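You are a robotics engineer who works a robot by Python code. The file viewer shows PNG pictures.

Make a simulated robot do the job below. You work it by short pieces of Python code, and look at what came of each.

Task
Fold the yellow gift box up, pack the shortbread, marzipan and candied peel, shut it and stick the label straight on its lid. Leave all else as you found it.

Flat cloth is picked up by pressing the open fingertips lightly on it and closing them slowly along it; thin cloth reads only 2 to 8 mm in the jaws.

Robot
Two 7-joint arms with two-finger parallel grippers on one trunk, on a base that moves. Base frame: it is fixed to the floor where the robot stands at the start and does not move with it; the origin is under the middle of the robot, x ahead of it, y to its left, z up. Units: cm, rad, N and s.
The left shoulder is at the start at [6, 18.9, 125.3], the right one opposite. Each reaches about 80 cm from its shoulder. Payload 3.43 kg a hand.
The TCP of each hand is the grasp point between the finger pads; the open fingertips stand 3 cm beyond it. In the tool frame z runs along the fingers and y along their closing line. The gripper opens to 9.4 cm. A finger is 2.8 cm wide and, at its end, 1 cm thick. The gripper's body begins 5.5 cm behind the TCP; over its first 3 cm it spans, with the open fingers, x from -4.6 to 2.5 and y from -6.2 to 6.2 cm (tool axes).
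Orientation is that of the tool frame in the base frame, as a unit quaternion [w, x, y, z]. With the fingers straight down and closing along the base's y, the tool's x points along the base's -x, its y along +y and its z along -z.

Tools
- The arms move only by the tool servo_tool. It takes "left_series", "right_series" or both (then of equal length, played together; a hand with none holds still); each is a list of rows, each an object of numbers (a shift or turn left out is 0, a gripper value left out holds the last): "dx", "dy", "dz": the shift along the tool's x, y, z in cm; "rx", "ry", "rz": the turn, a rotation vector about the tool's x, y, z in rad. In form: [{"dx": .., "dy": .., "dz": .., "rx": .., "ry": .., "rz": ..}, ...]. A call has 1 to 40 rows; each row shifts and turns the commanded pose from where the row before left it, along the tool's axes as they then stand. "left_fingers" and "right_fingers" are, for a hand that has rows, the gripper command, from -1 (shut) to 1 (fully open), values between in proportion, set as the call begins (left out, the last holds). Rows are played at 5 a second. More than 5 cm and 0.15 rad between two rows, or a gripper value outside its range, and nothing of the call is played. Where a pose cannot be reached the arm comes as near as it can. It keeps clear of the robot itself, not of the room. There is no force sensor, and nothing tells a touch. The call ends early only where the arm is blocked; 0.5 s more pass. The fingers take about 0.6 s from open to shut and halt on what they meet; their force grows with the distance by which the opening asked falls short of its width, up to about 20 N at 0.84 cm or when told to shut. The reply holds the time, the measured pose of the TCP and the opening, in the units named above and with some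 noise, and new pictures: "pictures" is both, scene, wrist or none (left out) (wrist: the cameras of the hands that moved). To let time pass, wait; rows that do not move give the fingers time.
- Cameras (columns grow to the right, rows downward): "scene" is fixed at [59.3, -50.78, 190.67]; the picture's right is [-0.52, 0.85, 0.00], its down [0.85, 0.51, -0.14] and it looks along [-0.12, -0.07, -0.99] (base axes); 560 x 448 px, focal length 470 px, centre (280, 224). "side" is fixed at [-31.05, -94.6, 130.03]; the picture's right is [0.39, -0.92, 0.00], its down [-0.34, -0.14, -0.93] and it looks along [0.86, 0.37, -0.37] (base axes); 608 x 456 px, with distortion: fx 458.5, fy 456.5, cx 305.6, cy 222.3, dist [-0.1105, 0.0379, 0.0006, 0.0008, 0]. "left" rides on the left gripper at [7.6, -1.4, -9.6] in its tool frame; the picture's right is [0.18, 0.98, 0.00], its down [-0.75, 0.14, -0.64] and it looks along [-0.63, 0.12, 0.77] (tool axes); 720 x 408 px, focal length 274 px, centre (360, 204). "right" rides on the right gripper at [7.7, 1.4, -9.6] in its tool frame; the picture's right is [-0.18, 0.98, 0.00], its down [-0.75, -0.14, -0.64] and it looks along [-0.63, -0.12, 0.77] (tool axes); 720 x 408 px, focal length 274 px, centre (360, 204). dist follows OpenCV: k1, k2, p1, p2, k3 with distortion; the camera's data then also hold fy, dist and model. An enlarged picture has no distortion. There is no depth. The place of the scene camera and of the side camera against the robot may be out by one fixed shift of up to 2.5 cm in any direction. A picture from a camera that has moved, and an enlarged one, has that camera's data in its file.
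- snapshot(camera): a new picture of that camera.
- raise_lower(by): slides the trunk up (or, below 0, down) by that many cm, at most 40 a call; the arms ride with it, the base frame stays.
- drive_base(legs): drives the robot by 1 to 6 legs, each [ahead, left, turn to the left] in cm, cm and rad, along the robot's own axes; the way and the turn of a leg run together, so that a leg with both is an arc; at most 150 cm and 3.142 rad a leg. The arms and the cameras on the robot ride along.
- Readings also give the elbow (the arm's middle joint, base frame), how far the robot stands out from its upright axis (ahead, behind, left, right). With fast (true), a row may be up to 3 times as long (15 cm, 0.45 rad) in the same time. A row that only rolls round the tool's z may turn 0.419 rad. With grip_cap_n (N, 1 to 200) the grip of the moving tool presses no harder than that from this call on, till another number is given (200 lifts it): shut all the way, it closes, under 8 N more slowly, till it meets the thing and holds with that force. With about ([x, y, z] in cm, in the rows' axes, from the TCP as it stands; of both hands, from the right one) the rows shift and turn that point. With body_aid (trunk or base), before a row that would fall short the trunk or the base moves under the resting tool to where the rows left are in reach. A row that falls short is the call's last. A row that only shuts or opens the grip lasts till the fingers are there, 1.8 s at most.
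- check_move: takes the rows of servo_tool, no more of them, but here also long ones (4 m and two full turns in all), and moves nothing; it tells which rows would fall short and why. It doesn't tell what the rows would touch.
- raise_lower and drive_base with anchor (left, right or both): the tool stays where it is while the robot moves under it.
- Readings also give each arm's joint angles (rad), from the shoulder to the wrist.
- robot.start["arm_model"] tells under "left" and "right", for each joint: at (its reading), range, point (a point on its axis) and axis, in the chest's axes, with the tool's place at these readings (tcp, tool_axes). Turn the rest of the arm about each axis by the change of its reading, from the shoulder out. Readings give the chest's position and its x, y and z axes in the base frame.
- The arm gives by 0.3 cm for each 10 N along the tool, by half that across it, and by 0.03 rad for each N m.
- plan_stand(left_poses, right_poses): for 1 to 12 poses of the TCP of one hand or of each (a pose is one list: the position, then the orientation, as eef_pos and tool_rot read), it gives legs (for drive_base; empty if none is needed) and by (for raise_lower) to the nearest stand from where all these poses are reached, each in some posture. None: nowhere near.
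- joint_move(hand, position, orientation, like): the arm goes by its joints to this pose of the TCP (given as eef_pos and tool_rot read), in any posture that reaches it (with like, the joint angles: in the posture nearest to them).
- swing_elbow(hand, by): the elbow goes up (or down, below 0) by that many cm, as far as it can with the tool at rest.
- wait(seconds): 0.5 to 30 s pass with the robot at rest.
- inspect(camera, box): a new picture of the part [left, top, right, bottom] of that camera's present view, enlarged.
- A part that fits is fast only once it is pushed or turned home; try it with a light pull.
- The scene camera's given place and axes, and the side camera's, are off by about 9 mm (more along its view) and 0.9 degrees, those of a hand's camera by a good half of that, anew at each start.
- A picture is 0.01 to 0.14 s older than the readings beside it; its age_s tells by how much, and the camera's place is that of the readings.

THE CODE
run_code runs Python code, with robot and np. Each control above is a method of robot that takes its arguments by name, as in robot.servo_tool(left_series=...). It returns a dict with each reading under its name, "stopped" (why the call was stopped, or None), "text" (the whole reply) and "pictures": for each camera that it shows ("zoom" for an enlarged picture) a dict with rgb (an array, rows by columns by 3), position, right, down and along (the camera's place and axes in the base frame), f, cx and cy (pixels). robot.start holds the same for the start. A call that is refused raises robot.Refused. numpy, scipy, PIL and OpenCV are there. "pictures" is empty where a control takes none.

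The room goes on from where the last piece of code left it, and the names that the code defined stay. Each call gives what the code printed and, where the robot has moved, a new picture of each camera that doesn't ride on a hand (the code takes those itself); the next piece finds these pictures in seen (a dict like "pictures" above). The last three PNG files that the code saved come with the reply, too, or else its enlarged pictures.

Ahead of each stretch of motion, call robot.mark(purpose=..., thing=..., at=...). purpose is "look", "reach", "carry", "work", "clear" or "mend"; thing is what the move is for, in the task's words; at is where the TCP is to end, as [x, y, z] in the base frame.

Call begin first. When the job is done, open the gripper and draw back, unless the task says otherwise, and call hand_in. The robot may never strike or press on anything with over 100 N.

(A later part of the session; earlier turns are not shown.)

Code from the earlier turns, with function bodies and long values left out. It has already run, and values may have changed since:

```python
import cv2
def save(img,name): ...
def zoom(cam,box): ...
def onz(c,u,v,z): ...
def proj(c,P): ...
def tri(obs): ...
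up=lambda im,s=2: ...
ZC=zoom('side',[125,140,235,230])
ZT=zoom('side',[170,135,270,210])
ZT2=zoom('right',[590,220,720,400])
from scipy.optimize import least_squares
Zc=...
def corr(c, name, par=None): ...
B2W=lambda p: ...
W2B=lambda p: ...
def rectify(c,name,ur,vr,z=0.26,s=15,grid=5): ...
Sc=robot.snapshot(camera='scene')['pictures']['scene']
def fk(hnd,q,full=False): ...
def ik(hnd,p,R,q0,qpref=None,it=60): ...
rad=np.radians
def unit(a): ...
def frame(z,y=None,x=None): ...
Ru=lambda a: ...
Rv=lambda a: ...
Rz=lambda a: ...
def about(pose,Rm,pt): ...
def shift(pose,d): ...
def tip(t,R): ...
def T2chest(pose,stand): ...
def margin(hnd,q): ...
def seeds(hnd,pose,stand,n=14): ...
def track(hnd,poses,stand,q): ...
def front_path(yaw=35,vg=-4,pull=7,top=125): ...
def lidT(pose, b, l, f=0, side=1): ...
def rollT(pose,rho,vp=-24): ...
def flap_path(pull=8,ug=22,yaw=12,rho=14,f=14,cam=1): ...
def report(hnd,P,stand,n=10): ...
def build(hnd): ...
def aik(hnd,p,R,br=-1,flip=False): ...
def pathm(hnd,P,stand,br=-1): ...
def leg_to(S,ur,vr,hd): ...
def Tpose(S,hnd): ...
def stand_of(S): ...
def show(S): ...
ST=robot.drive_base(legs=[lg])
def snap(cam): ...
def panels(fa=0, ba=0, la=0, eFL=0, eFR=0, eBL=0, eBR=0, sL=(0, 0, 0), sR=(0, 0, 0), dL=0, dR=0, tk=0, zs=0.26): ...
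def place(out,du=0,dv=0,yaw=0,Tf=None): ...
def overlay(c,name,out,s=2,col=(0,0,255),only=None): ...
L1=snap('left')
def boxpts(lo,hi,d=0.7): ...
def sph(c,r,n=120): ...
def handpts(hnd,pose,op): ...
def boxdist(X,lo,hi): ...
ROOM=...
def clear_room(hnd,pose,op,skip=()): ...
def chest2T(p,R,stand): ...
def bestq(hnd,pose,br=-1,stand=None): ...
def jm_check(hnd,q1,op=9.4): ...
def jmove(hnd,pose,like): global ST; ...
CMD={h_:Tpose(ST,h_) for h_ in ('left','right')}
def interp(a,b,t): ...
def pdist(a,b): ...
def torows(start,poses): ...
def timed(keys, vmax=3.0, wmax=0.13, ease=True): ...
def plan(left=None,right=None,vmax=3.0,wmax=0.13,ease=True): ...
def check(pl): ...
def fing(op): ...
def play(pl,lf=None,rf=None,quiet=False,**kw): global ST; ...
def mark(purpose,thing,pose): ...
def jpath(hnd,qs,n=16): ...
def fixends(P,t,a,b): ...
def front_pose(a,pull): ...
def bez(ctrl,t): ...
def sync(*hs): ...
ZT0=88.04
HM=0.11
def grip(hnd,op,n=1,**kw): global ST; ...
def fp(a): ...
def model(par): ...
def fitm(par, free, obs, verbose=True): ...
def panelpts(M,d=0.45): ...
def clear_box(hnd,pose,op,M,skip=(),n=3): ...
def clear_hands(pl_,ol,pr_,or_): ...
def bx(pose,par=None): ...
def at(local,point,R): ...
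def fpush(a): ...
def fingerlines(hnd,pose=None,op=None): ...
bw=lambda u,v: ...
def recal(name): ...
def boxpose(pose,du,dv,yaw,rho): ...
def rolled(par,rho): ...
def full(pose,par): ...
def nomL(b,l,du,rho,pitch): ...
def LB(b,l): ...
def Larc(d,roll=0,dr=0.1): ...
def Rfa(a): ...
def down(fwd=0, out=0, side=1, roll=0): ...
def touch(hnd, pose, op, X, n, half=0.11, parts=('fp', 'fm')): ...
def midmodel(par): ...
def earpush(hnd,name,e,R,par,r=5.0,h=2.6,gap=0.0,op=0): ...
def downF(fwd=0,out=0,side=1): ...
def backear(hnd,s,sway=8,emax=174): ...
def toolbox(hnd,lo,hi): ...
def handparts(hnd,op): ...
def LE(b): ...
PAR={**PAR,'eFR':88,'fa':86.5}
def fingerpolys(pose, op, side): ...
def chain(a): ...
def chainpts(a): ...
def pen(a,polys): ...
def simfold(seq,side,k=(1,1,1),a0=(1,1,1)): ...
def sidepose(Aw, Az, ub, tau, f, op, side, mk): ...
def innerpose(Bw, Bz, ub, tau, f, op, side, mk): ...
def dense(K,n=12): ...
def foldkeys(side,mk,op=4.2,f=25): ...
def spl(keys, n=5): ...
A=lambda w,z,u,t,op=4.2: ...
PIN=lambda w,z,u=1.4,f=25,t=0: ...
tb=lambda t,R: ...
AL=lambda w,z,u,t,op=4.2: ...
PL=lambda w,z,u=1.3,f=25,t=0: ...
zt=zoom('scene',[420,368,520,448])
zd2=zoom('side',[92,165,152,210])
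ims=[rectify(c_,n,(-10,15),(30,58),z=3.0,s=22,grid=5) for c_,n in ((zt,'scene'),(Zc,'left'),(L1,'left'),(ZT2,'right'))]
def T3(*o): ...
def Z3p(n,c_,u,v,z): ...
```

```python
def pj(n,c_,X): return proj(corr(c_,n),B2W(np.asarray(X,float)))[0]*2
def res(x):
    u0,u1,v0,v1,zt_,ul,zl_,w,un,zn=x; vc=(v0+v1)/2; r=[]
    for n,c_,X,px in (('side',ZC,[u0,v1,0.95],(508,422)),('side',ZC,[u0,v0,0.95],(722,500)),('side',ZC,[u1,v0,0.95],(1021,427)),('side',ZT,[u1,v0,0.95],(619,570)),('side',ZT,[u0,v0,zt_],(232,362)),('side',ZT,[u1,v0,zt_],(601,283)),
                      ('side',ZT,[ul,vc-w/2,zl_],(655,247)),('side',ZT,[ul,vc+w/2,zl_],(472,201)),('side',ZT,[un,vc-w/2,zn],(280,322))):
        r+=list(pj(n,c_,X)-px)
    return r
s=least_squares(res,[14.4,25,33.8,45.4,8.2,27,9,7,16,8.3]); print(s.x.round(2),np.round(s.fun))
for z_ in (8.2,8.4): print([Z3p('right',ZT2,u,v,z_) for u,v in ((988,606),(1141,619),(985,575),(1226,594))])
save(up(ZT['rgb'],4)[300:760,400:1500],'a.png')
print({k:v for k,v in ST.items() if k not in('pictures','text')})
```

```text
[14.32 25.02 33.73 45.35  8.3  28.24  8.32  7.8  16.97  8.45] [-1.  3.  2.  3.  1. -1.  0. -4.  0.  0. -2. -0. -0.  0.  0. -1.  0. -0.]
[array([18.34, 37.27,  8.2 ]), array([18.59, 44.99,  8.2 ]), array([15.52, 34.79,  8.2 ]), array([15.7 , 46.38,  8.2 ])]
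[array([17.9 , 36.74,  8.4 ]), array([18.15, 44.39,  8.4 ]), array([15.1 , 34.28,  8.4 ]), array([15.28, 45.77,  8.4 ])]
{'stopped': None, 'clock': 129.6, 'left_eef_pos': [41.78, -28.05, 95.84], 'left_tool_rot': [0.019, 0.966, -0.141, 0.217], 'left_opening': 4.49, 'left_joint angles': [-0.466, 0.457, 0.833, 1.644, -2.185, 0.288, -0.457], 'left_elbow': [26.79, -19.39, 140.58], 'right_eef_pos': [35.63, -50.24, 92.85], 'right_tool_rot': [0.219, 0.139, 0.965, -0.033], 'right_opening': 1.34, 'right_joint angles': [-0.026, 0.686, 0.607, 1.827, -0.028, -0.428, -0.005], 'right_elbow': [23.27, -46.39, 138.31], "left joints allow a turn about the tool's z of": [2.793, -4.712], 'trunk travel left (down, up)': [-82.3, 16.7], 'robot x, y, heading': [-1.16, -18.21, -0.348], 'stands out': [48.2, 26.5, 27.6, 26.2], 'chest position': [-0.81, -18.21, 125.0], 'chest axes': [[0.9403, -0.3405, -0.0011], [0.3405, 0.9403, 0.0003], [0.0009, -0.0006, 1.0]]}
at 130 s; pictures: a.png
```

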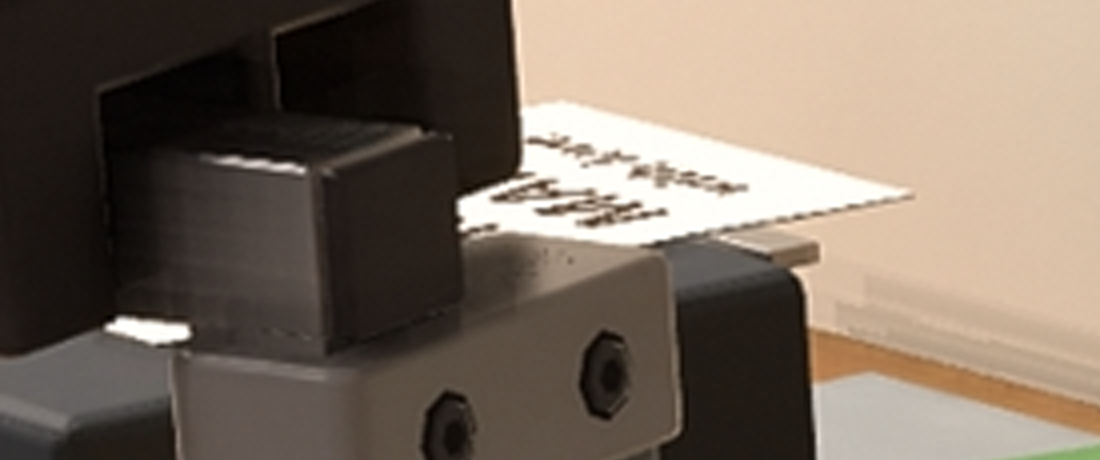

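```python
print(robot.start['text'][:1500])
sc=snap('scene'); sd_=snap('side')
ims=[rectify(Sc,'scene',(-85,-5),(-30,45),z=z_,s=8,grid=10) for z_ in (-88+20,-88+28)]
save(np.hstack(ims),'a.png'); print(stand_of(robot.start))
zz=zoom('side',[0,150,400,456]); save(up(zz['rgb'],2),'b.png')
zc=zoom('side',[340,110,608,340]); save(up(zc['rgb'],2),'c.png')
```

```text
clock: 0.0
left_eef_pos: [40.86, -7.16, 102.76]
left_tool_rot: [-0.001, 0.001, 1.0, 0.001]
left_opening: 9.41
left_joint angles: [-0.637, 0.679, 0.293, 1.569, 0.002, 0.599, 0.637]
left_elbow: [26.18, 3.91, 143.66]
right_eef_pos: [17.44, -52.95, 108.87]
right_tool_rot: [-0.001, 0.0, 1.0, 0.002]
right_opening: 9.39
right_joint angles: [1.25, 0.227, 0.552, 1.747, 0.0, 0.614, -1.25]
right_elbow: [11.44, -35.3, 149.78]
trunk travel left (down, up): [-82.5, 16.5]
robot x, y, heading: [0.23, 0.07, 0.001]
stands out: [46.3, 23.0, 27.8, 59.1]
chest position: [0.11, -0.09, 125.23]
chest axes: [[1.0, 0.0, -0.0009], [0.0, 1.0, 0.0018], [0.0009, -0.0018, 1.0]]
(np.float64(-56.81495415845182), np.float64(23.845919254023052), np.float64(19.41394907994452), 125.23)
at 130 s; pictures: a.png, b.png, c.png
```

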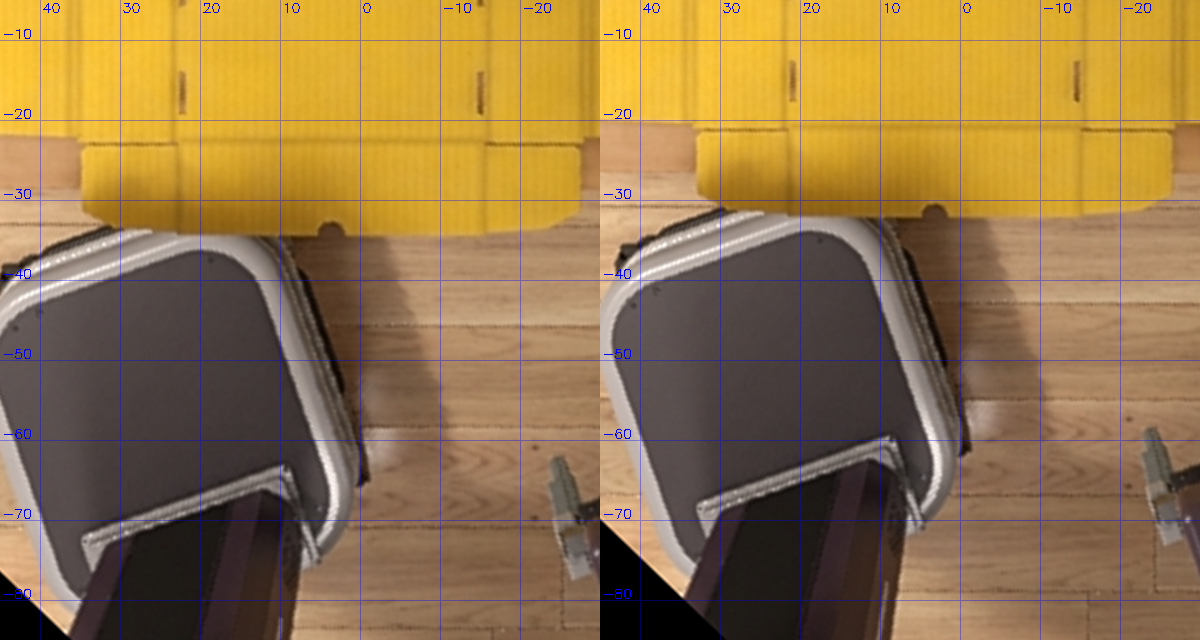

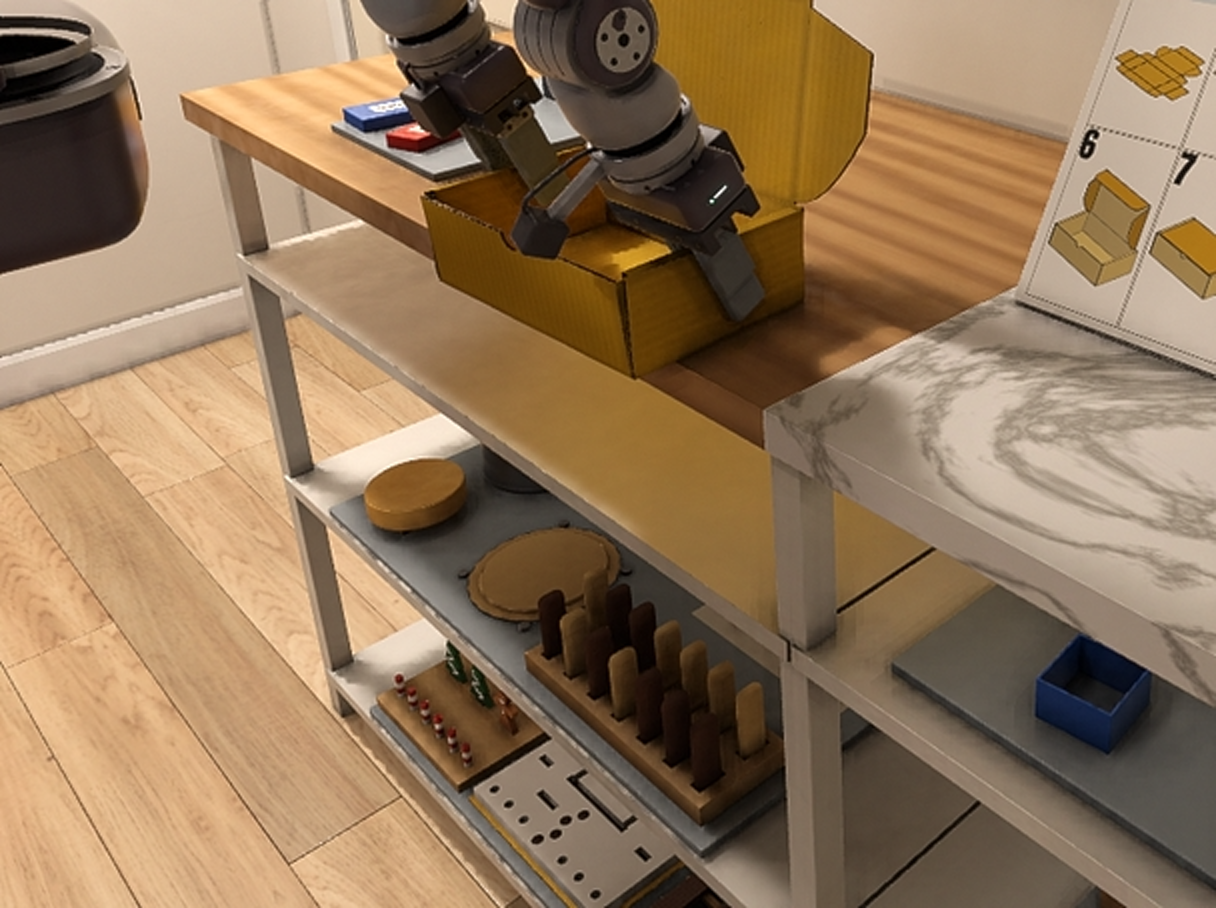

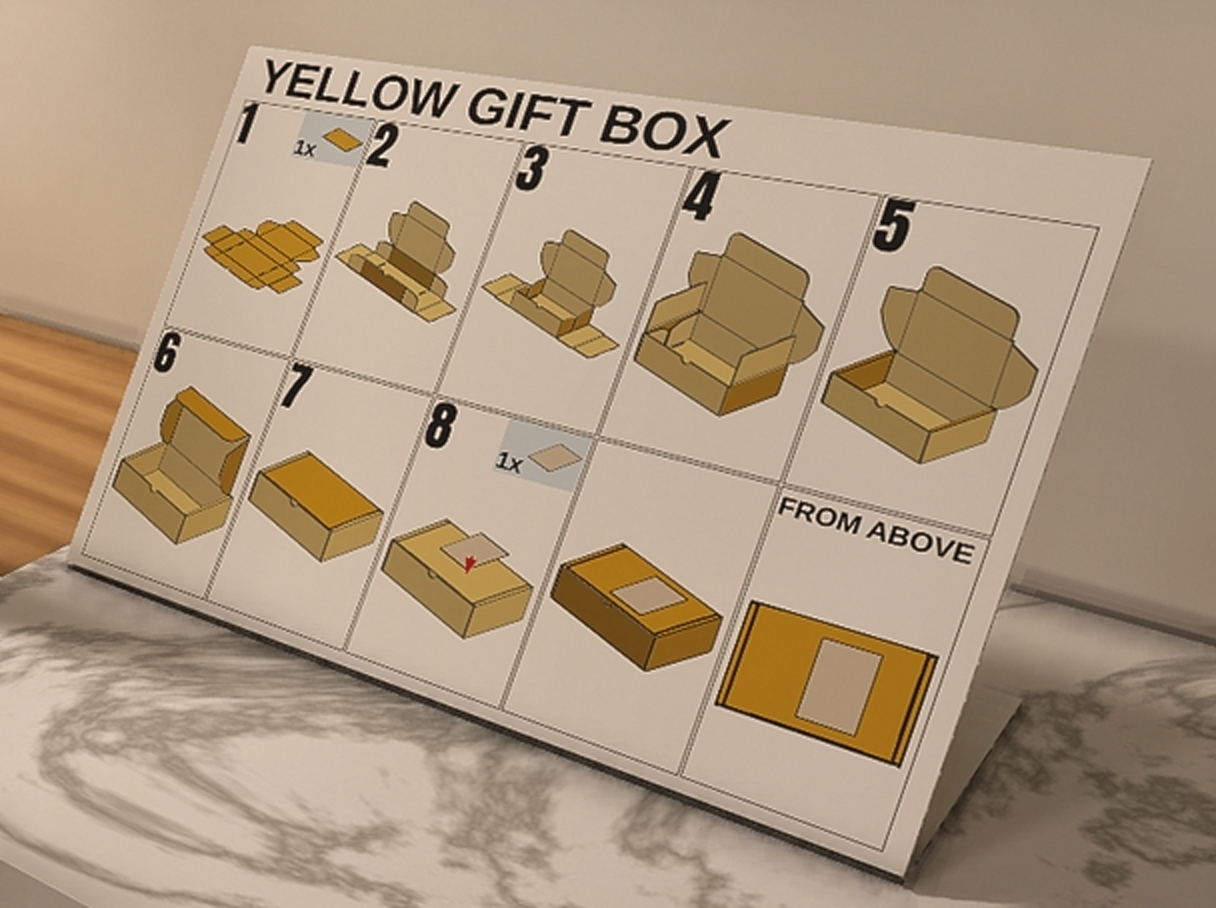

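```python
zc2=zoom('side',[470,240,560,315]); save(up(zc2['rgb'],2),'a.png')
zc3=zoom('side',[425,225,515,290]); save(up(zc3['rgb'],2),'b.png')
zc4=zoom('scene',[85,70,145,120]); save(up(zc4['rgb'],2),'c.png')
```

```text
at 130 s; pictures: a.png, b.png, c.png
```

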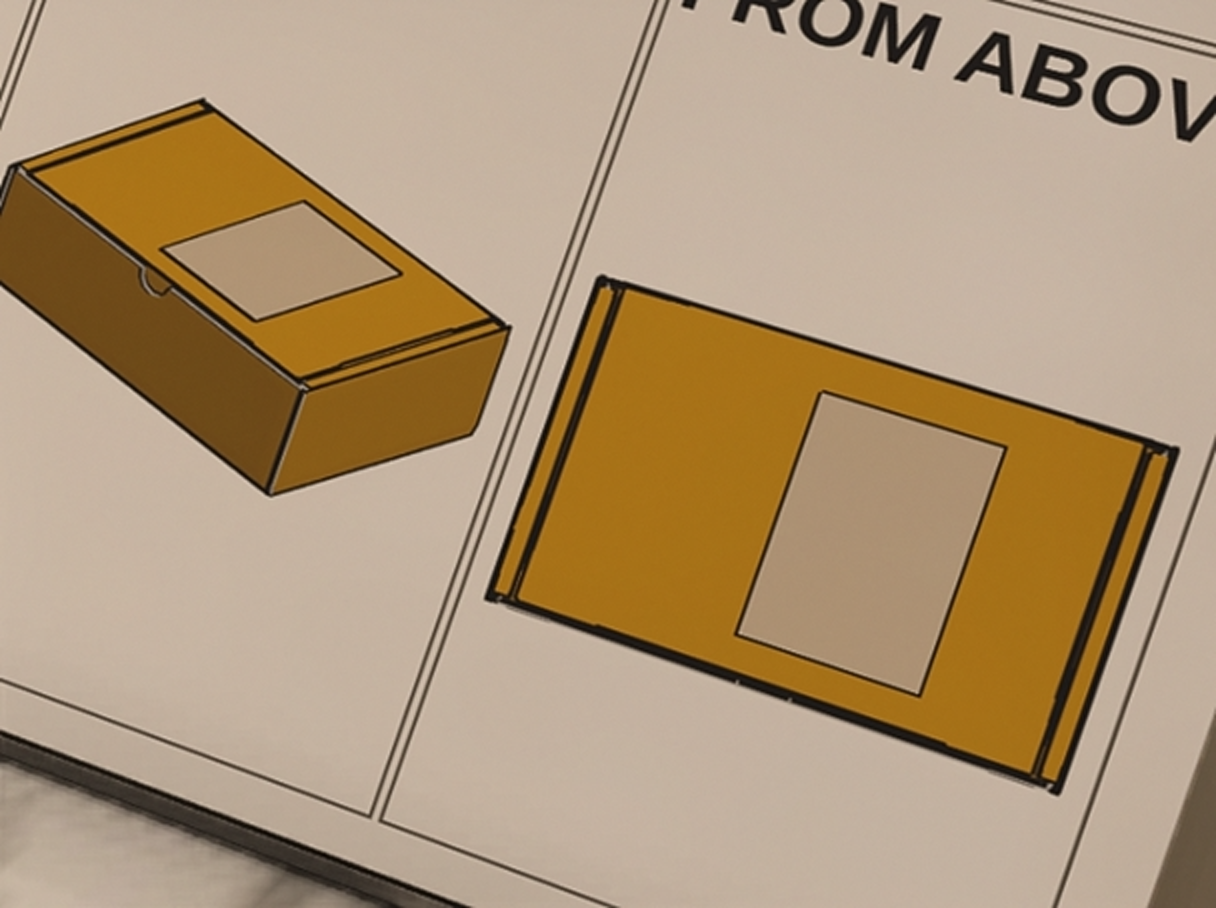

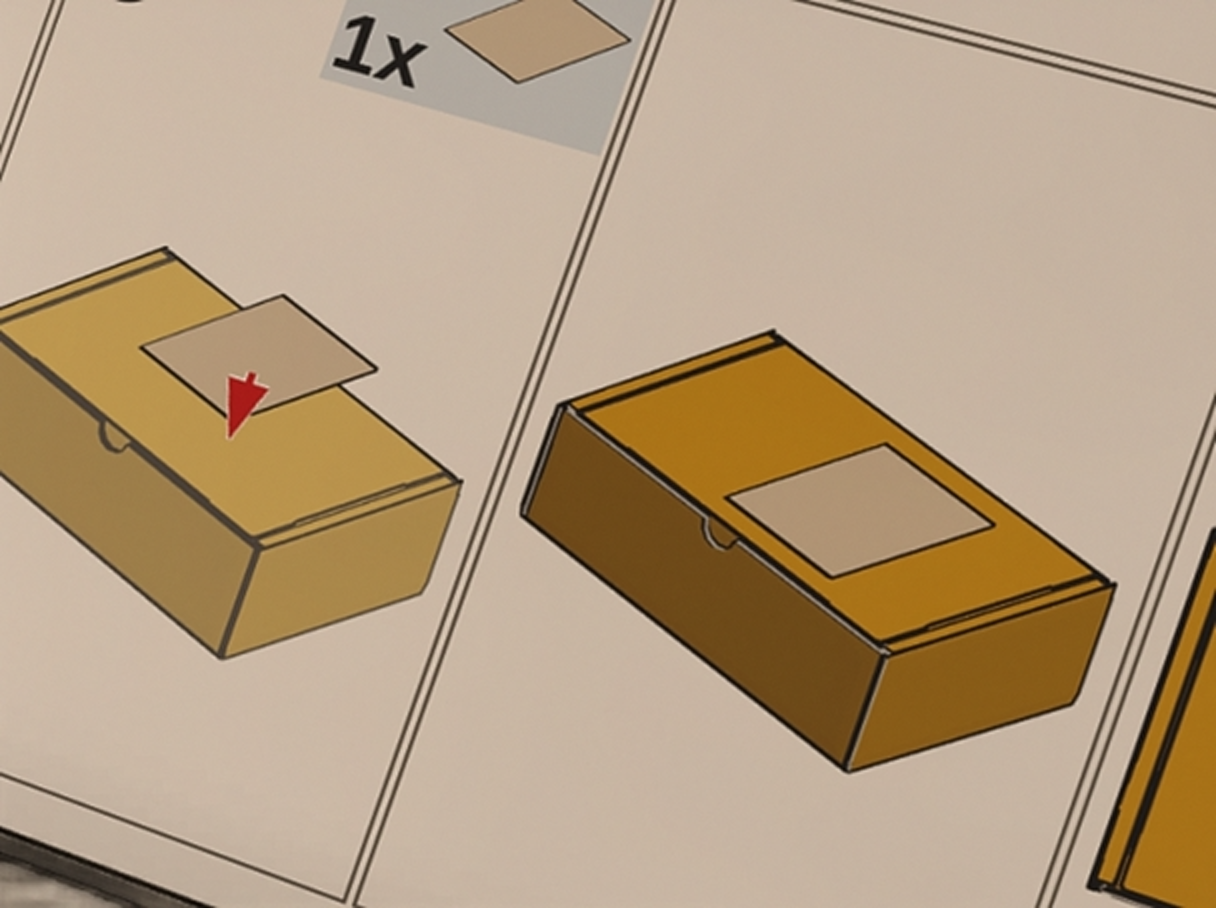

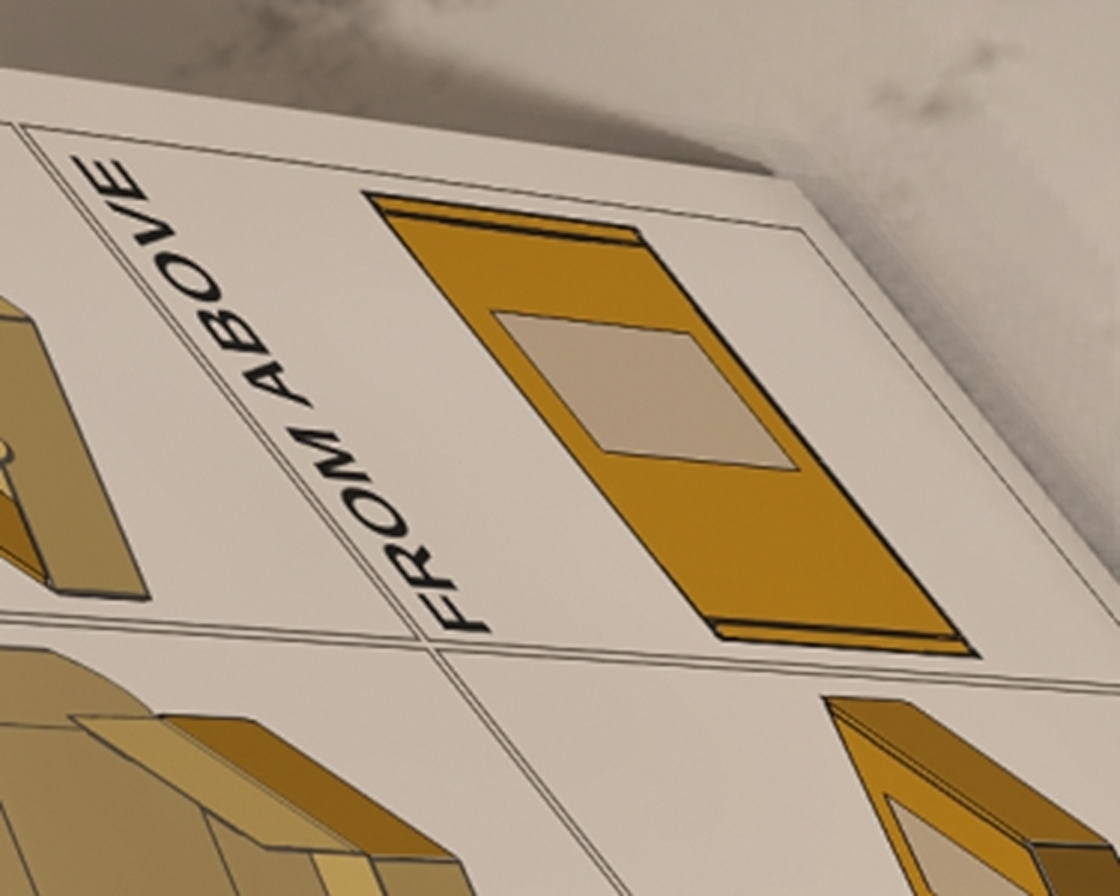

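```python
H=cv2.getPerspectiveTransform(np.float32([[600,277],[1177,450],[1059,793],[487,598]]),np.float32([[7.75,11.91],[7.75,-11.91],[-7.75,-11.91],[-7.75,11.91]]))
lab=cv2.perspectiveTransform(np.float32([[[821,392],[1006,448],[921,696],[736,634]]]),H)[0]; print(lab.round(2),lab.mean(0).round(2))
def Rl(az,pitch=0,camside=1):
    # level hand pointing along azimuth az (deg), jaws vertical; camside +1: camera on the hand's left
    z=Rz(az)@np.array([np.cos(rad(pitch)),0,-np.sin(rad(pitch))]); return frame(z,x=Rz(az)@np.array([0,camside,0.]))
def marg(hnd,pose,stand,brs=(-1,1)):
    best=(-9,None)
    for br in brs:
        Q,m=aik(hnd,*T2chest(pose,stand),br); i=m.argmax()
        if m[i]>best[0]: best=(float(m[i]),Q[i])
    return best
def wd(hnd,pose,stand):
    p,R=T2chest(pose,stand); return float(np.linalg.norm(p-20.5*R[:,2]-[5.9,18.9*(1 if hnd=='left' else -1),0]))
peel=lambda t:tip([33.2,40.6,1.3],Rz(-11)@down(t,0,1))
for st in [(-37.5,v,h,cz) for v,h in ((8,0),(13,0),(18,0),(22,0)) for cz in (125,118,112)]:
    labR=tip([27.6,37.6,8.35],Rl(80,0,1)); labL=tip([27.6,41.4,8.35],Rl(-80,0,1))
    print(st,'peel',[ (round(wd('left',peel(t),st),1),round(marg('left',peel(t),st)[0],2)) for t in (15,20)],'label from right',round(wd('left',labR,st),1),round(marg('left',labR,st)[0],2),'R arm',round(wd('right',labR,st),1),round(marg('right',labR,st)[0],2),'from left',round(wd('left',labL,st),1))
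```

```text
[[ 5.67  1.78]
 [ 5.69 -5.78]
 [-5.7  -5.81]
 [-5.71  1.8 ]] [-0.01 -2.  ]
(-37.5, 8, 0, 125) peel [(62.0, -1.0), (60.5, -1.0)] label from right 63.3 -1.0 R arm 67.1 -1.0 from left 72.6
(-37.5, 8, 0, 118) peel [(61.0, -1.0), (59.3, -0.04)] label from right 60.5 -1.0 R arm 64.4 -1.0 from left 70.2
(-37.5, 8, 0, 112) peel [(60.7, -1.0), (58.9, -0.04)] label from right 58.6 0.27 R arm 62.6 -1.0 from left 68.5
(-37.5, 13, 0, 125) peel [(61.0, -1.0), (59.4, -1.0)] label from right 64.5 -1.0 R arm 65.4 -1.0 from left 70.2
(-37.5, 13, 0, 118) peel [(59.9, -1.0), (58.2, 0.14)] label from right 61.7 -1.0 R arm 62.6 -1.0 from left 67.6
(-37.5, 13, 0, 112) peel [(59.7, -1.0), (57.8, 0.06)] label from right 59.9 -1.0 R arm 60.8 -1.0 from left 65.9
(-37.5, 18, 0, 125) peel [(60.4, -1.0), (58.7, 0.17)] label from right 66.0 -1.0 R arm 64.0 -1.0 from left 68.0
(-37.5, 18, 0, 118) peel [(59.3, -0.1), (57.5, 0.2)] label from right 63.3 -1.0 R arm 61.2 -1.0 from left 65.3
(-37.5, 18, 0, 112) peel [(59.0, -0.14), (57.2, 0.11)] label from right 61.5 -1.0 R arm 59.3 0.04 from left 63.6
(-37.5, 22, 0, 125) peel [(60.2, -1.0), (58.5, 0.21)] label from right 67.5 -1.0 R arm 63.1 -1.0 from left 66.5
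(-37.5, 22, 0, 118) peel [(59.1, -0.05), (57.3, 0.21)] label from right 64.8 -1.0 R arm 60.3 -1.0 from left 63.8
(-37.5, 22, 0, 112) peel [(58.8, -0.09), (56.9, 0.13)] label from right 63.1 -1.0 R arm 58.4 0.28 from left 62.0
at 130 s; pictures: none, as the robot has not moved
```

```python
def flapgrip(side,g=8,s=10.6,d=4.4,cam=1):
    es=np.array([1.,0,0]); eo=np.array([0,side,0.]); z=-(es*np.cos(rad(g))+eo*np.sin(rad(g))); x=cam*(eo*np.cos(rad(g))-es*np.sin(rad(g)))
    return tip([14.8+s,side*(10.65+d),HM],frame(z,x=x))
LP=[(-7.5,0),(0,30),(8,60),(16,85),(25,94),(40,94),(57,94)]
def lidposes(side,par,**kw): return [bx(lidT(flapgrip(side,**kw),par['ba'],l,f,side),par) for l,f in LP]
for ub in (0,4,8):
  for cz in (118,125,133):
    par={**PAR,'du':ub,'dv':9,'yaw':0}; st=(-36.5,13,0,cz); s=''
    for hnd,side in (('left',1),('right',-1)):
        for br in (-1,1):
            s+=' %s%+d '%(hnd[0],br)+','.join('%.2f'%marg(hnd,P,st,(br,))[0] for P in lidposes(side,par))
    print(ub,cz,s)
par={**PAR,'du':4,'dv':9,'yaw':0}; st=(-36.5,13,0,125)
for hnd,side in (('left',1),('right',-1)):
    for P in lidposes(side,par): print(hnd,(P[0]+3*P[1][:,2]).round(1),P[1][:,2].round(2),marg(hnd,P,st,(1,))[1].round(2),marg(hnd,P,st,(-1,))[1].round(2))
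```

```text
0 118  l-1 -1.00,-1.00,-1.00,-1.00,-1.00,-1.00,-0.18 l+1 -1.00,-1.00,-1.00,-1.00,-1.00,-1.00,-0.60 r-1 -1.00,-1.00,-1.00,-1.00,-1.00,-1.00,-0.25 r+1 -1.00,-1.00,-1.00,-1.00,-1.00,-1.00,-0.57
0 125  l-1 -1.00,-1.00,-1.00,-1.00,-1.00,-1.00,-0.18 l+1 -1.00,-1.00,-1.00,-1.00,-1.00,-1.00,-0.43 r-1 -1.00,-1.00,-1.00,-1.00,-1.00,-1.00,-0.25 r+1 -1.00,-1.00,-1.00,-1.00,-1.00,-1.00,-0.39
0 133  l-1 -1.00,-1.00,-1.00,-1.00,-1.00,-1.00,-0.18 l+1 -1.00,-1.00,-1.00,-1.00,-1.00,-1.00,-0.30 r-1 -1.00,-1.00,-1.00,-1.00,-1.00,-1.00,-0.25 r+1 -1.00,-1.00,-1.00,-1.00,-1.00,-1.00,-0.26
4 118  l-1 -1.00,-1.00,-1.00,-1.00,-1.00,-1.00,-0.18 l+1 -1.00,-1.00,-1.00,-1.00,-1.00,-1.00,-0.78 r-1 -1.00,-1.00,-1.00,-1.00,-1.00,-1.00,-0.25 r+1 -1.00,-1.00,-1.00,-1.00,-1.00,-1.00,-0.74
4 125  l-1 -1.00,-1.00,-1.00,-1.00,-1.00,-1.00,-0.19 l+1 -1.00,-1.00,-1.00,-1.00,-1.00,-1.00,-0.60 r-1 -1.00,-1.00,-1.00,-1.00,-1.00,-1.00,-0.25 r+1 -1.00,-1.00,-1.00,-1.00,-1.00,-1.00,-0.57
4 133  l-1 -1.00,-1.00,-1.00,-1.00,-1.00,-1.00,-0.19 l+1 -1.00,-1.00,-1.00,-1.00,-1.00,-1.00,-0.47 r-1 -1.00,-1.00,-1.00,-1.00,-1.00,-1.00,-0.25 r+1 -1.00,-1.00,-1.00,-1.00,-1.00,-1.00,-0.44
8 118  l-1 -1.00,-1.00,-1.00,-1.00,-1.00,-1.00,-1.00 l+1 -1.00,-1.00,-1.00,-1.00,-1.00,-1.00,-1.00 r-1 -1.00,-1.00,-1.00,-1.00,-1.00,-1.00,-1.00 r+1 -1.00,-1.00,-1.00,-1.00,-1.00,-1.00,-1.00
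8 125  l-1 -1.00,-1.00,-1.00,-1.00,-1.00,-1.00,-1.00 l+1 -1.00,-1.00,-1.00,-1.00,-1.00,-1.00,-1.00 r-1 -1.00,-1.00,-1.00,-1.00,-1.00,-1.00,-0.25 r+1 -1.00,-1.00,-1.00,-1.00,-1.00,-1.00,-0.83
8 133  l-1 -1.00,-1.00,-1.00,-1.00,-1.00,-1.00,-1.00 l+1 -1.00,-1.00,-1.00,-1.00,-1.00,-1.00,-1.00 r-1 -1.00,-1.00,-1.00,-1.00,-1.00,-1.00,-0.25 r+1 -1.00,-1.00,-1.00,-1.00,-1.00,-1.00,-0.74
left [22.5 24.   5.9] [-0.98 -0.14  0.13] [-0.06  2.32 -0.21 -1.41  2.91  2.12  1.44] [-0.06  2.32 -0.21 -1.41 -0.23 -2.12 -1.7 ]
left [22.6 23.5  9.5] [-0.99 -0.12 -0.07] [-0.07  2.24 -0.21 -1.33  2.87  2.32  1.92] [-0.07  2.24 -0.21 -1.33 -0.27 -2.32 -1.22]
left [21.9 21.8 12.6] [-0.96 -0.07 -0.26] [-0.11  2.17 -0.21 -1.25  2.84  2.51  2.4 ] [-0.11  2.17 -0.21 -1.25 -0.3  -2.51 -0.74]
left [20.9 20.  14.5] [-0.91 -0.01 -0.41] [-0.16  2.12 -0.21 -1.2   2.79  2.67  2.81] [-0.16  2.12 -0.21 -1.2  -0.35 -2.67 -0.33]
left [19.7 19.3 15.8] [-0.84  0.01 -0.54] [-0.18  2.08 -0.21 -1.16  2.68  2.82  2.87] [-0.18  2.08 -0.21 -1.16 -0.46 -2.82 -0.27]
left [17.2 19.3 17.5] [-0.67  0.01 -0.74] [-0.2   2.03 -0.21 -1.12  1.78  3.02  2.  ] [-0.2   2.03 -0.21 -1.12 -1.36 -3.02 -1.14]
left [14.  19.3 18.6] [-0.42  0.01 -0.91] [-0.23  1.19 -0.18  0.99  0.09  1.56  0.28] [-0.23  1.05  0.69 -0.08 -3.05 -1.91 -2.83]
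right [22.5 -6.1  5.9] [-0.98  0.14  0.13] [ 0.04  2.32 -0.21 -1.41  3.03  2.14  1.52] [ 0.04  2.32 -0.21 -1.41 -0.11 -2.14 -1.63]
right [22.6 -5.5  9.5] [-0.99  0.12 -0.07] [ 0.03  2.24 -0.21 -1.33  3.02  2.33  2.01] [ 0.03  2.24 -0.21 -1.33 -0.12 -2.33 -1.13]
right [21.9 -3.8 12.6] [-0.96  0.07 -0.26] [-0.01  2.17 -0.21 -1.26  3.01  2.53  2.52] [-0.01  2.17 -0.21 -1.26 -0.13 -2.53 -0.62]
right [20.9 -2.  14.5] [-0.91  0.01 -0.41] [-0.05  2.12 -0.21 -1.21  3.01  2.68  2.96] [-0.05  2.12 -0.21 -1.21 -0.13 -2.68 -0.18]
right [19.7 -1.3 15.8] [-0.84 -0.01 -0.54] [-0.07  2.08 -0.21 -1.17  2.98  2.84  3.09] [-0.07  2.08 -0.21 -1.17 -0.16 -2.84 -0.05]
right [17.2 -1.3 17.5] [-0.67 -0.01 -0.74] [-0.08  2.04 -0.21 -1.13  2.27  3.09  2.39] [-0.08  2.04 -0.21 -1.13 -0.88 -3.09 -0.75]
right [14.  -1.3 18.6] [-0.42 -0.01 -0.91] [-0.09  1.01  0.11  0.94  0.03  1.53  0.15] [-0.09  0.96  0.86 -0.16 -3.11 -1.92 -2.98]
at 130 s; pictures: none, as the robot has not moved
```

```python
LP=[(-7.5,0),(0,30),(8,60),(16,85),(25,94),(40,94),(57,94)]
def lidposes(side,par,**kw): return [bx(lidT(flapgrip(side,**kw),par['ba'],par['ba']+l,f,side),par) for l,f in LP]
for cam in (1,-1):
 for ub in (0,4,8):
  for cz in (118,125,133):
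    par={**PAR,'du':ub,'dv':9,'yaw':0}; st=(-36.5,13,0,cz); s=''
    for hnd,side in (('left',1),('right',-1)):
        for br in (-1,1):
            s+=' %s%+d '%(hnd[0],br)+','.join('%.1f'%marg(hnd,P,st,(br,))[0] for P in lidposes(side,par,cam=cam))
    print(cam,ub,cz,s)
par={**PAR,'du':2,'dv':9,'yaw':0}; st=(-36.5,13,0,130)
for hnd,side in (('left',1),('right',-1)):
    for P in lidposes(side,par): print(hnd,(P[0]+3*P[1][:,2]).round(1),P[1][:,2].round(2),marg(hnd,P,st,(1,))[1].round(2),marg(hnd,P,st,(-1,))[1].round(2))
```

```text
1 0 118  l-1 -0.1,-0.1,-0.3,0.3,0.2,0.2,0.4 l+1 -0.2,0.2,0.4,0.3,0.2,0.0,-0.1 r-1 -0.1,-0.1,-0.1,-0.0,0.1,0.1,0.3 r+1 -0.2,0.2,0.3,0.2,0.1,-0.1,-0.2
1 0 125  l-1 -0.1,-0.1,-0.2,0.4,0.4,0.4,0.6 l+1 -0.0,0.4,0.5,0.4,0.2,0.1,-0.2 r-1 -0.1,-0.1,0.1,0.3,0.3,0.3,0.3 r+1 -0.0,0.3,0.5,0.3,0.0,0.0,-0.3
1 0 133  l-1 -0.1,0.1,0.6,0.5,0.6,0.6,0.6 l+1 0.2,0.5,0.6,0.4,0.1,0.1,-0.2 r-1 -0.1,0.1,0.6,0.5,0.5,0.5,0.3 r+1 0.1,0.5,0.6,0.1,-0.0,-0.0,-0.4
1 4 118  l-1 -0.1,-0.1,-0.2,0.2,0.3,0.3,0.4 l+1 -0.3,0.1,0.4,0.4,0.3,0.1,-0.1 r-1 -0.1,-0.1,-0.1,-0.1,0.3,0.2,0.3 r+1 -0.3,0.1,0.4,0.3,0.3,-0.1,-0.2
1 4 125  l-1 -0.1,-0.1,-0.2,0.5,0.4,0.5,0.6 l+1 -0.1,0.3,0.5,0.5,0.3,0.0,-0.1 r-1 -0.1,-0.1,-0.0,0.5,0.4,0.4,0.4 r+1 -0.1,0.3,0.5,0.5,0.1,-0.0,-0.2
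1 4 133  l-1 -0.1,-0.0,0.1,0.6,0.6,0.6,0.6 l+1 0.0,0.5,0.7,0.5,0.2,0.0,-0.2 r-1 -0.1,-0.0,0.5,0.6,0.6,0.6,0.4 r+1 0.0,0.4,0.7,0.3,0.0,-0.0,-0.3
1 8 118  l-1 -0.1,-0.1,-0.2,0.1,0.4,0.4,0.5 l+1 -0.4,0.0,0.3,0.4,0.4,0.1,-0.1 r-1 -0.1,-0.1,-0.2,-0.2,0.4,0.3,0.4 r+1 -0.4,0.0,0.4,0.4,0.4,-0.0,-0.1
1 8 125  l-1 -0.1,-0.1,-0.2,0.4,0.5,0.5,0.6 l+1 -0.3,0.2,0.5,0.6,0.5,0.1,-0.1 r-1 -0.1,-0.1,-0.1,0.4,0.5,0.5,0.5 r+1 -0.2,0.2,0.6,0.6,0.2,-0.1,-0.2
1 8 133  l-1 -0.1,-0.1,-0.2,0.7,0.7,0.7,0.6 l+1 -0.1,0.4,0.7,0.7,0.3,0.0,-0.2 r-1 -0.1,-0.1,0.2,0.7,0.7,0.6,0.5 r+1 -0.1,0.3,0.7,0.5,0.2,-0.1,-0.2
-1 0 118  l-1 -0.1,-0.1,-0.3,0.3,0.2,0.0,0.3 l+1 -0.2,0.2,0.1,0.3,0.2,0.2,-0.1 r-1 -0.1,-0.1,-0.1,-0.0,0.1,-0.1,0.2 r+1 -0.2,0.2,0.3,0.2,0.1,0.1,-0.2
-1 0 125  l-1 -0.1,-0.1,-0.2,0.4,0.2,0.2,0.4 l+1 -0.0,0.4,0.2,0.4,0.4,0.2,-0.2 r-1 -0.1,-0.1,0.1,0.3,0.0,0.1,0.3 r+1 -0.0,0.3,0.5,0.3,0.1,0.1,-0.3
-1 0 133  l-1 -0.1,0.1,0.6,0.4,0.1,0.3,0.5 l+1 0.2,0.5,0.6,0.5,0.4,0.1,-0.2 r-1 -0.1,0.1,0.6,0.2,0.0,0.2,0.3 r+1 0.1,0.5,0.6,0.1,0.1,-0.0,-0.4
-1 4 118  l-1 -0.1,-0.1,-0.2,0.2,0.3,0.1,0.2 l+1 -0.3,0.1,0.2,0.4,0.3,0.3,-0.1 r-1 -0.1,-0.1,-0.1,-0.1,0.3,-0.1,0.1 r+1 -0.3,0.1,0.4,0.1,0.3,0.1,-0.2
-1 4 125  l-1 -0.1,-0.1,-0.2,0.5,0.3,0.1,0.3 l+1 -0.1,0.3,0.2,0.5,0.4,0.2,-0.1 r-1 -0.1,-0.1,-0.0,0.5,0.1,0.0,0.2 r+1 -0.1,0.3,0.5,0.5,0.2,0.0,-0.2
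-1 4 133  l-1 -0.1,-0.0,0.1,0.5,0.2,0.2,0.4 l+1 0.0,0.5,0.3,0.5,0.4,0.1,-0.2 r-1 -0.1,-0.0,0.5,0.3,0.0,0.1,0.2 r+1 0.0,0.4,0.7,0.3,0.1,0.0,-0.3
-1 8 118  l-1 -0.1,-0.1,-0.2,0.1,0.4,0.1,0.1 l+1 -0.4,0.0,0.2,0.4,0.4,0.3,0.0 r-1 -0.1,-0.1,-0.2,-0.2,0.4,-0.0,0.1 r+1 -0.4,0.0,0.4,-0.0,0.4,0.1,-0.1
-1 8 125  l-1 -0.1,-0.1,-0.2,0.4,0.5,0.1,0.2 l+1 -0.3,0.2,0.2,0.6,0.5,0.3,-0.1 r-1 -0.1,-0.1,-0.1,0.4,0.2,-0.0,0.1 r+1 -0.2,0.2,0.5,0.4,0.3,0.0,-0.2
-1 8 133  l-1 -0.1,-0.1,-0.2,0.7,0.3,0.1,0.3 l+1 -0.1,0.4,0.3,0.7,0.5,0.2,-0.2 r-1 -0.1,-0.1,0.2,0.5,0.2,0.0,0.2 r+1 -0.1,0.3,0.7,0.5,0.2,-0.0,-0.2
left [11.9 24.  17.7] [-0.18 -0.14 -0.97] [-0.1   0.9  -0.    1.55  0.2   0.88 -1.61] [-0.1   0.9  -0.    1.55 -2.94 -0.88  1.54]
left [ 8.3 23.5 18. ] [ 0.02 -0.12 -0.99] [-0.14  0.52  0.37  1.73  0.25  0.5  -1.11] [-0.14  0.71  0.01  1.95 -2.87 -0.46  2.  ]
left [ 5.2 21.8 17.5] [ 0.21 -0.07 -0.98] [-0.27  0.34  0.51  1.94  0.1   0.13 -0.36] [-0.27  0.47  0.29  2.08 -2.99 -0.09  2.73]
left [ 3.3 20.  16.6] [ 0.36 -0.01 -0.93] [-0.43  0.17  0.8   1.91 -2.08  0.16  2.41] [-0.43  0.26  0.66  2.01  0.85 -0.18 -0.53]
left [ 1.9 19.3 15.5] [ 0.5   0.01 -0.87] [-0.55 -0.11  1.27  1.73 -2.16  0.33  2.75] [-0.55  0.2   0.85  2.01  0.67 -0.45 -0.06]
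left [ 0.1 19.3 13.1] [ 0.71  0.01 -0.71] [-0.74  0.26  1.12  1.94 -2.49  0.92 -2.93] [-0.74  0.34  1.02  2.    0.64 -0.95  0.24]
left [-1.2 19.3  9.9] [ 0.88  0.01 -0.47] [-0.98  0.15  1.83  1.3  -2.2   1.16 -2.96] [-0.98  0.8   1.    1.87  0.84 -1.41  0.5 ]
right [11.9 -6.1 17.7] [-0.18  0.14 -0.97] [ 0.07  0.87  0.04  1.53  0.16  0.9  -1.74] [ 0.07  0.87  0.04  1.53 -2.98 -0.9   1.4 ]
right [ 8.3 -5.5 18. ] [ 0.02  0.12 -0.99] [ 0.06  0.49  0.42  1.71  0.24  0.53 -1.32] [ 0.06  0.65  0.12  1.9  -2.88 -0.48  1.8 ]
right [ 5.2 -3.8 17.5] [ 0.21  0.07 -0.98] [-0.01  0.26  0.63  1.91  0.45  0.15 -0.95] [-0.01  0.36  0.45  2.02 -2.53 -0.12  2.03]
right [ 3.3 -2.  16.6] [ 0.36  0.01 -0.93] [-0.14 -0.06  1.07  1.83 -2.56  0.07  2.61] [-0.14  0.19  0.72  2.06  0.2  -0.19 -0.15]
right [ 1.9 -1.3 15.5] [ 0.5  -0.01 -0.87] [-0.23 -0.3   1.42  1.77 -2.67  0.28  2.96] [-0.23  0.16  0.87  2.11  0.25 -0.52  0.05]
right [ 0.1 -1.3 13.1] [ 0.71 -0.01 -0.71] [-0.33 -0.    1.42  1.9  -2.84  0.95 -3.01] [-0.33  0.3   1.11  2.08  0.27 -1.12  0.19]
right [-1.2 -1.3  9.9] [ 0.88 -0.01 -0.47] [-0.51  0.04  1.97  1.39 -2.67  1.31 -2.94] [-0.51  0.72  1.26  1.82  0.46 -1.66  0.37]
at 130 s; pictures: none, as the robot has not moved
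```

```python
for k in ('tray','packs','disp'): ROOM.pop(k)
ROOM.update(tray=([-5.6,31.4,0],[39.7,52.5,0.95]),disp=([14.3,33.7,0],[25.8,45.4,8.35]),label=([25,35.6,8.25],[28.3,43.5,8.45]))
PAR.update(sL1=88.5,sL2=82,sL3=98,sR1=90,dv=-0.22,du=-7.5,fa=84.8,ba=86.5,eFL=88,eBL=88,eFR=90,eBR=90)
sync('left'); R0=Tpose(ST,'right')
BOX1=dict(du=1.5,dv=9.5,yaw=0.0)
def boxat(t): return {**PAR,**{k:PAR[k]+(BOX1[k]-PAR[k])*t for k in BOX1}}
def inbox(pose,par):
    Rm=Rz(par['yaw']); return (Rm.T@(pose[0]-[par['du'],par['dv'],0]),Rm.T@pose[1])
gR=inbox(R0,PAR)
def Rroll(a,f,yaw=0): return Rz(yaw)@down(f,0,1)@Rz(a)   # a: roll about the fingers, 0 = camera toward the robot
for sg in (1,-1):
    print(sg,[ (a,marg('left',tip([-6,30,13],Rroll(sg*a,22)),stand_of(ST),(1,))[1][4:].round(1).tolist(),Rroll(sg*a,22)[:,0].round(1).tolist()) for a in (175,135,90,45,0)])
```

```text
1 [(175, [2.1, 0.1, 1.0], [0.9, 0.1, 0.4]), (135, [2.1, 0.1, 1.7], [0.7, 0.7, 0.3]), (90, [2.1, 0.1, 2.5], [-0.0, 1.0, -0.0]), (45, [1.3, 0.1, -2.3], [-0.7, 0.7, -0.3]), (0, [2.1, 0.1, -2.2], [-0.9, 0.0, -0.4])]
-1 [(175, [2.1, 0.1, 0.8], [0.9, -0.1, 0.4]), (135, [2.1, 0.1, 0.1], [0.7, -0.7, 0.3]), (90, [2.1, 0.1, -0.6], [-0.0, -1.0, -0.0]), (45, [2.1, 0.1, -1.4], [-0.7, -0.7, -0.3]), (0, [2.1, 0.1, -2.2], [-0.9, 0.0, -0.4])]
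at 130 s; pictures: none, as the robot has not moved
```

```python
RS=lambda f,yaw:Rz(yaw)@down(f,0,1)
kl=[CMD['left'],tip([-7.8,11.8,9.3],Rroll(176,25,3)),tip([-8.5,17,12.8],Rroll(140,24,2)),tip([-8,27,14],Rroll(95,23,0)),tip([-6,39,13.5],Rroll(48,22,-3)),tip([-2.5,49.7,10.5],Rroll(0,20,-6))]
SLf=spl(kl,6); n=len(SLf)
def smooth(t): t=np.clip(t,0,1); return t*t*(3-2*t)
SRt=[];BT=[]
for i in range(n):
    t=smooth((i-6)/(n-9)); lift=0.35*min(smooth((i-1)/5),smooth((n-1-i)/4))
    BT.append(boxat(t)); SRt.append(shift(bx(gR,BT[-1]),[0,0,lift-0.05-(0.2*(1-smooth(i/3)))]))
for i in range(0,n,3): print(i,clear_box('left',SLf[i],7.5,midmodel(BT[i]),n=1),clear_room('left',SLf[i],7.5),clear_hands(SLf[i],7.5,SRt[i],1.3),clear_room('right',SRt[i],1.3,skip=(('fp','table'),('fm','table'))))
pl=plan(left=SLf,right=SRt,vmax=[2.2]*6+[3.5]*24,wmax=0.145); print(len(pl['left'])); r_=check(pl)
if r_['text'].count('every')>=1 and 'short' not in r_['text']:
    mark('reach','shortbread',SLf[-1])
    play(pl,lf=7.5)
    PAR.update(BOX1)
    zs=zoom('scene',[220,190,478,448]); plf=snap('left'); zd=zoom('side',[90,90,320,320])
    M=model(PAR); save(overlay(zs,'scene',M),'a.png'); save(overlay(zd,'side',M),'b.png'); save(up(plf['rgb'],2),'c.png')
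```

```text
0 [(3.3, 'fm', 'outL')] (5.18, 'fp', 'table') (12.6, 'fp', 'body') (8.64, 'body', 'table')
3 [(3.4, 'fm', 'outL')] (7.38, 'fm', 'table') (12.8, 'fp', 'body') (8.97, 'body', 'table')
6 [(3.7, 'fp', 'inL')] (9.23, 'fm', 'table') (13.5, 'body', 'wrist') (9.19, 'body', 'table')
9 [(4.9, 'fp', 'inL')] (10.6, 'fm', 'table') (15.3, 'body', 'wrist') (9.19, 'body', 'table')
12 [(6.7, 'fp', 'outL')] (11.43, 'fm', 'table') (18.2, 'body', 'wrist') (9.19, 'body', 'table')
15 [(9.1, 'fp', 'dustL')] (11.95, 'fm', 'table') (21.4, 'cube', 'wrist') (9.19, 'body', 'table')
18 [(11.3, 'fm', 'outL')] (12.24, 'fm', 'table') (25.2, 'cube', 'wrist') (9.16, 'cam', 'table')
21 [(13.6, 'fm', 'outL')] (12.1, 'fm', 'table') (29.1, 'cube', 'wrist') (8.85, 'cam', 'table')
24 [(16.4, 'fm', 'outL')] (11.36, 'fm', 'tray') (33.2, 'body', 'wrist') (8.81, 'cam', 'table')
27 [(20.3, 'fm', 'outL')] (9.83, 'fm', 'tray') (37.7, 'body', 'wrist') (8.62, 'cam', 'table')
24
check: every row is in reach
t 135.4 stopped None stand [-51.57   6.52  -0.49 125.34]
  left tcp [-3.23 49.85 13.36] tip [-2.21 49.73 10.54] z [ 0.342 -0.04  -0.939] y [ 0.108  0.994 -0.003] open 7.47 q [ 0.63  0.92 -0.06  1.77 -2.38 -0.34  1.71]
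  right tcp [ 1.71 -1.78  4.83] tip [ 3.02 -1.78  2.13] z [ 0.437 -0.001 -0.899] y [-0.004  1.    -0.003] open 1.33 q [-0.28  0.92  0.34  1.59  0.67 -0.19 -0.42]
  err left [0.29 0.04 0.04] rot [-0.2 -0.1 -0.2] rows 24
  err right [-0.05  0.18  0.07] rot [-0.  -0.3  0.2] rows 24
at 135 s; pictures: scene, side, a.png, b.png, c.png
```

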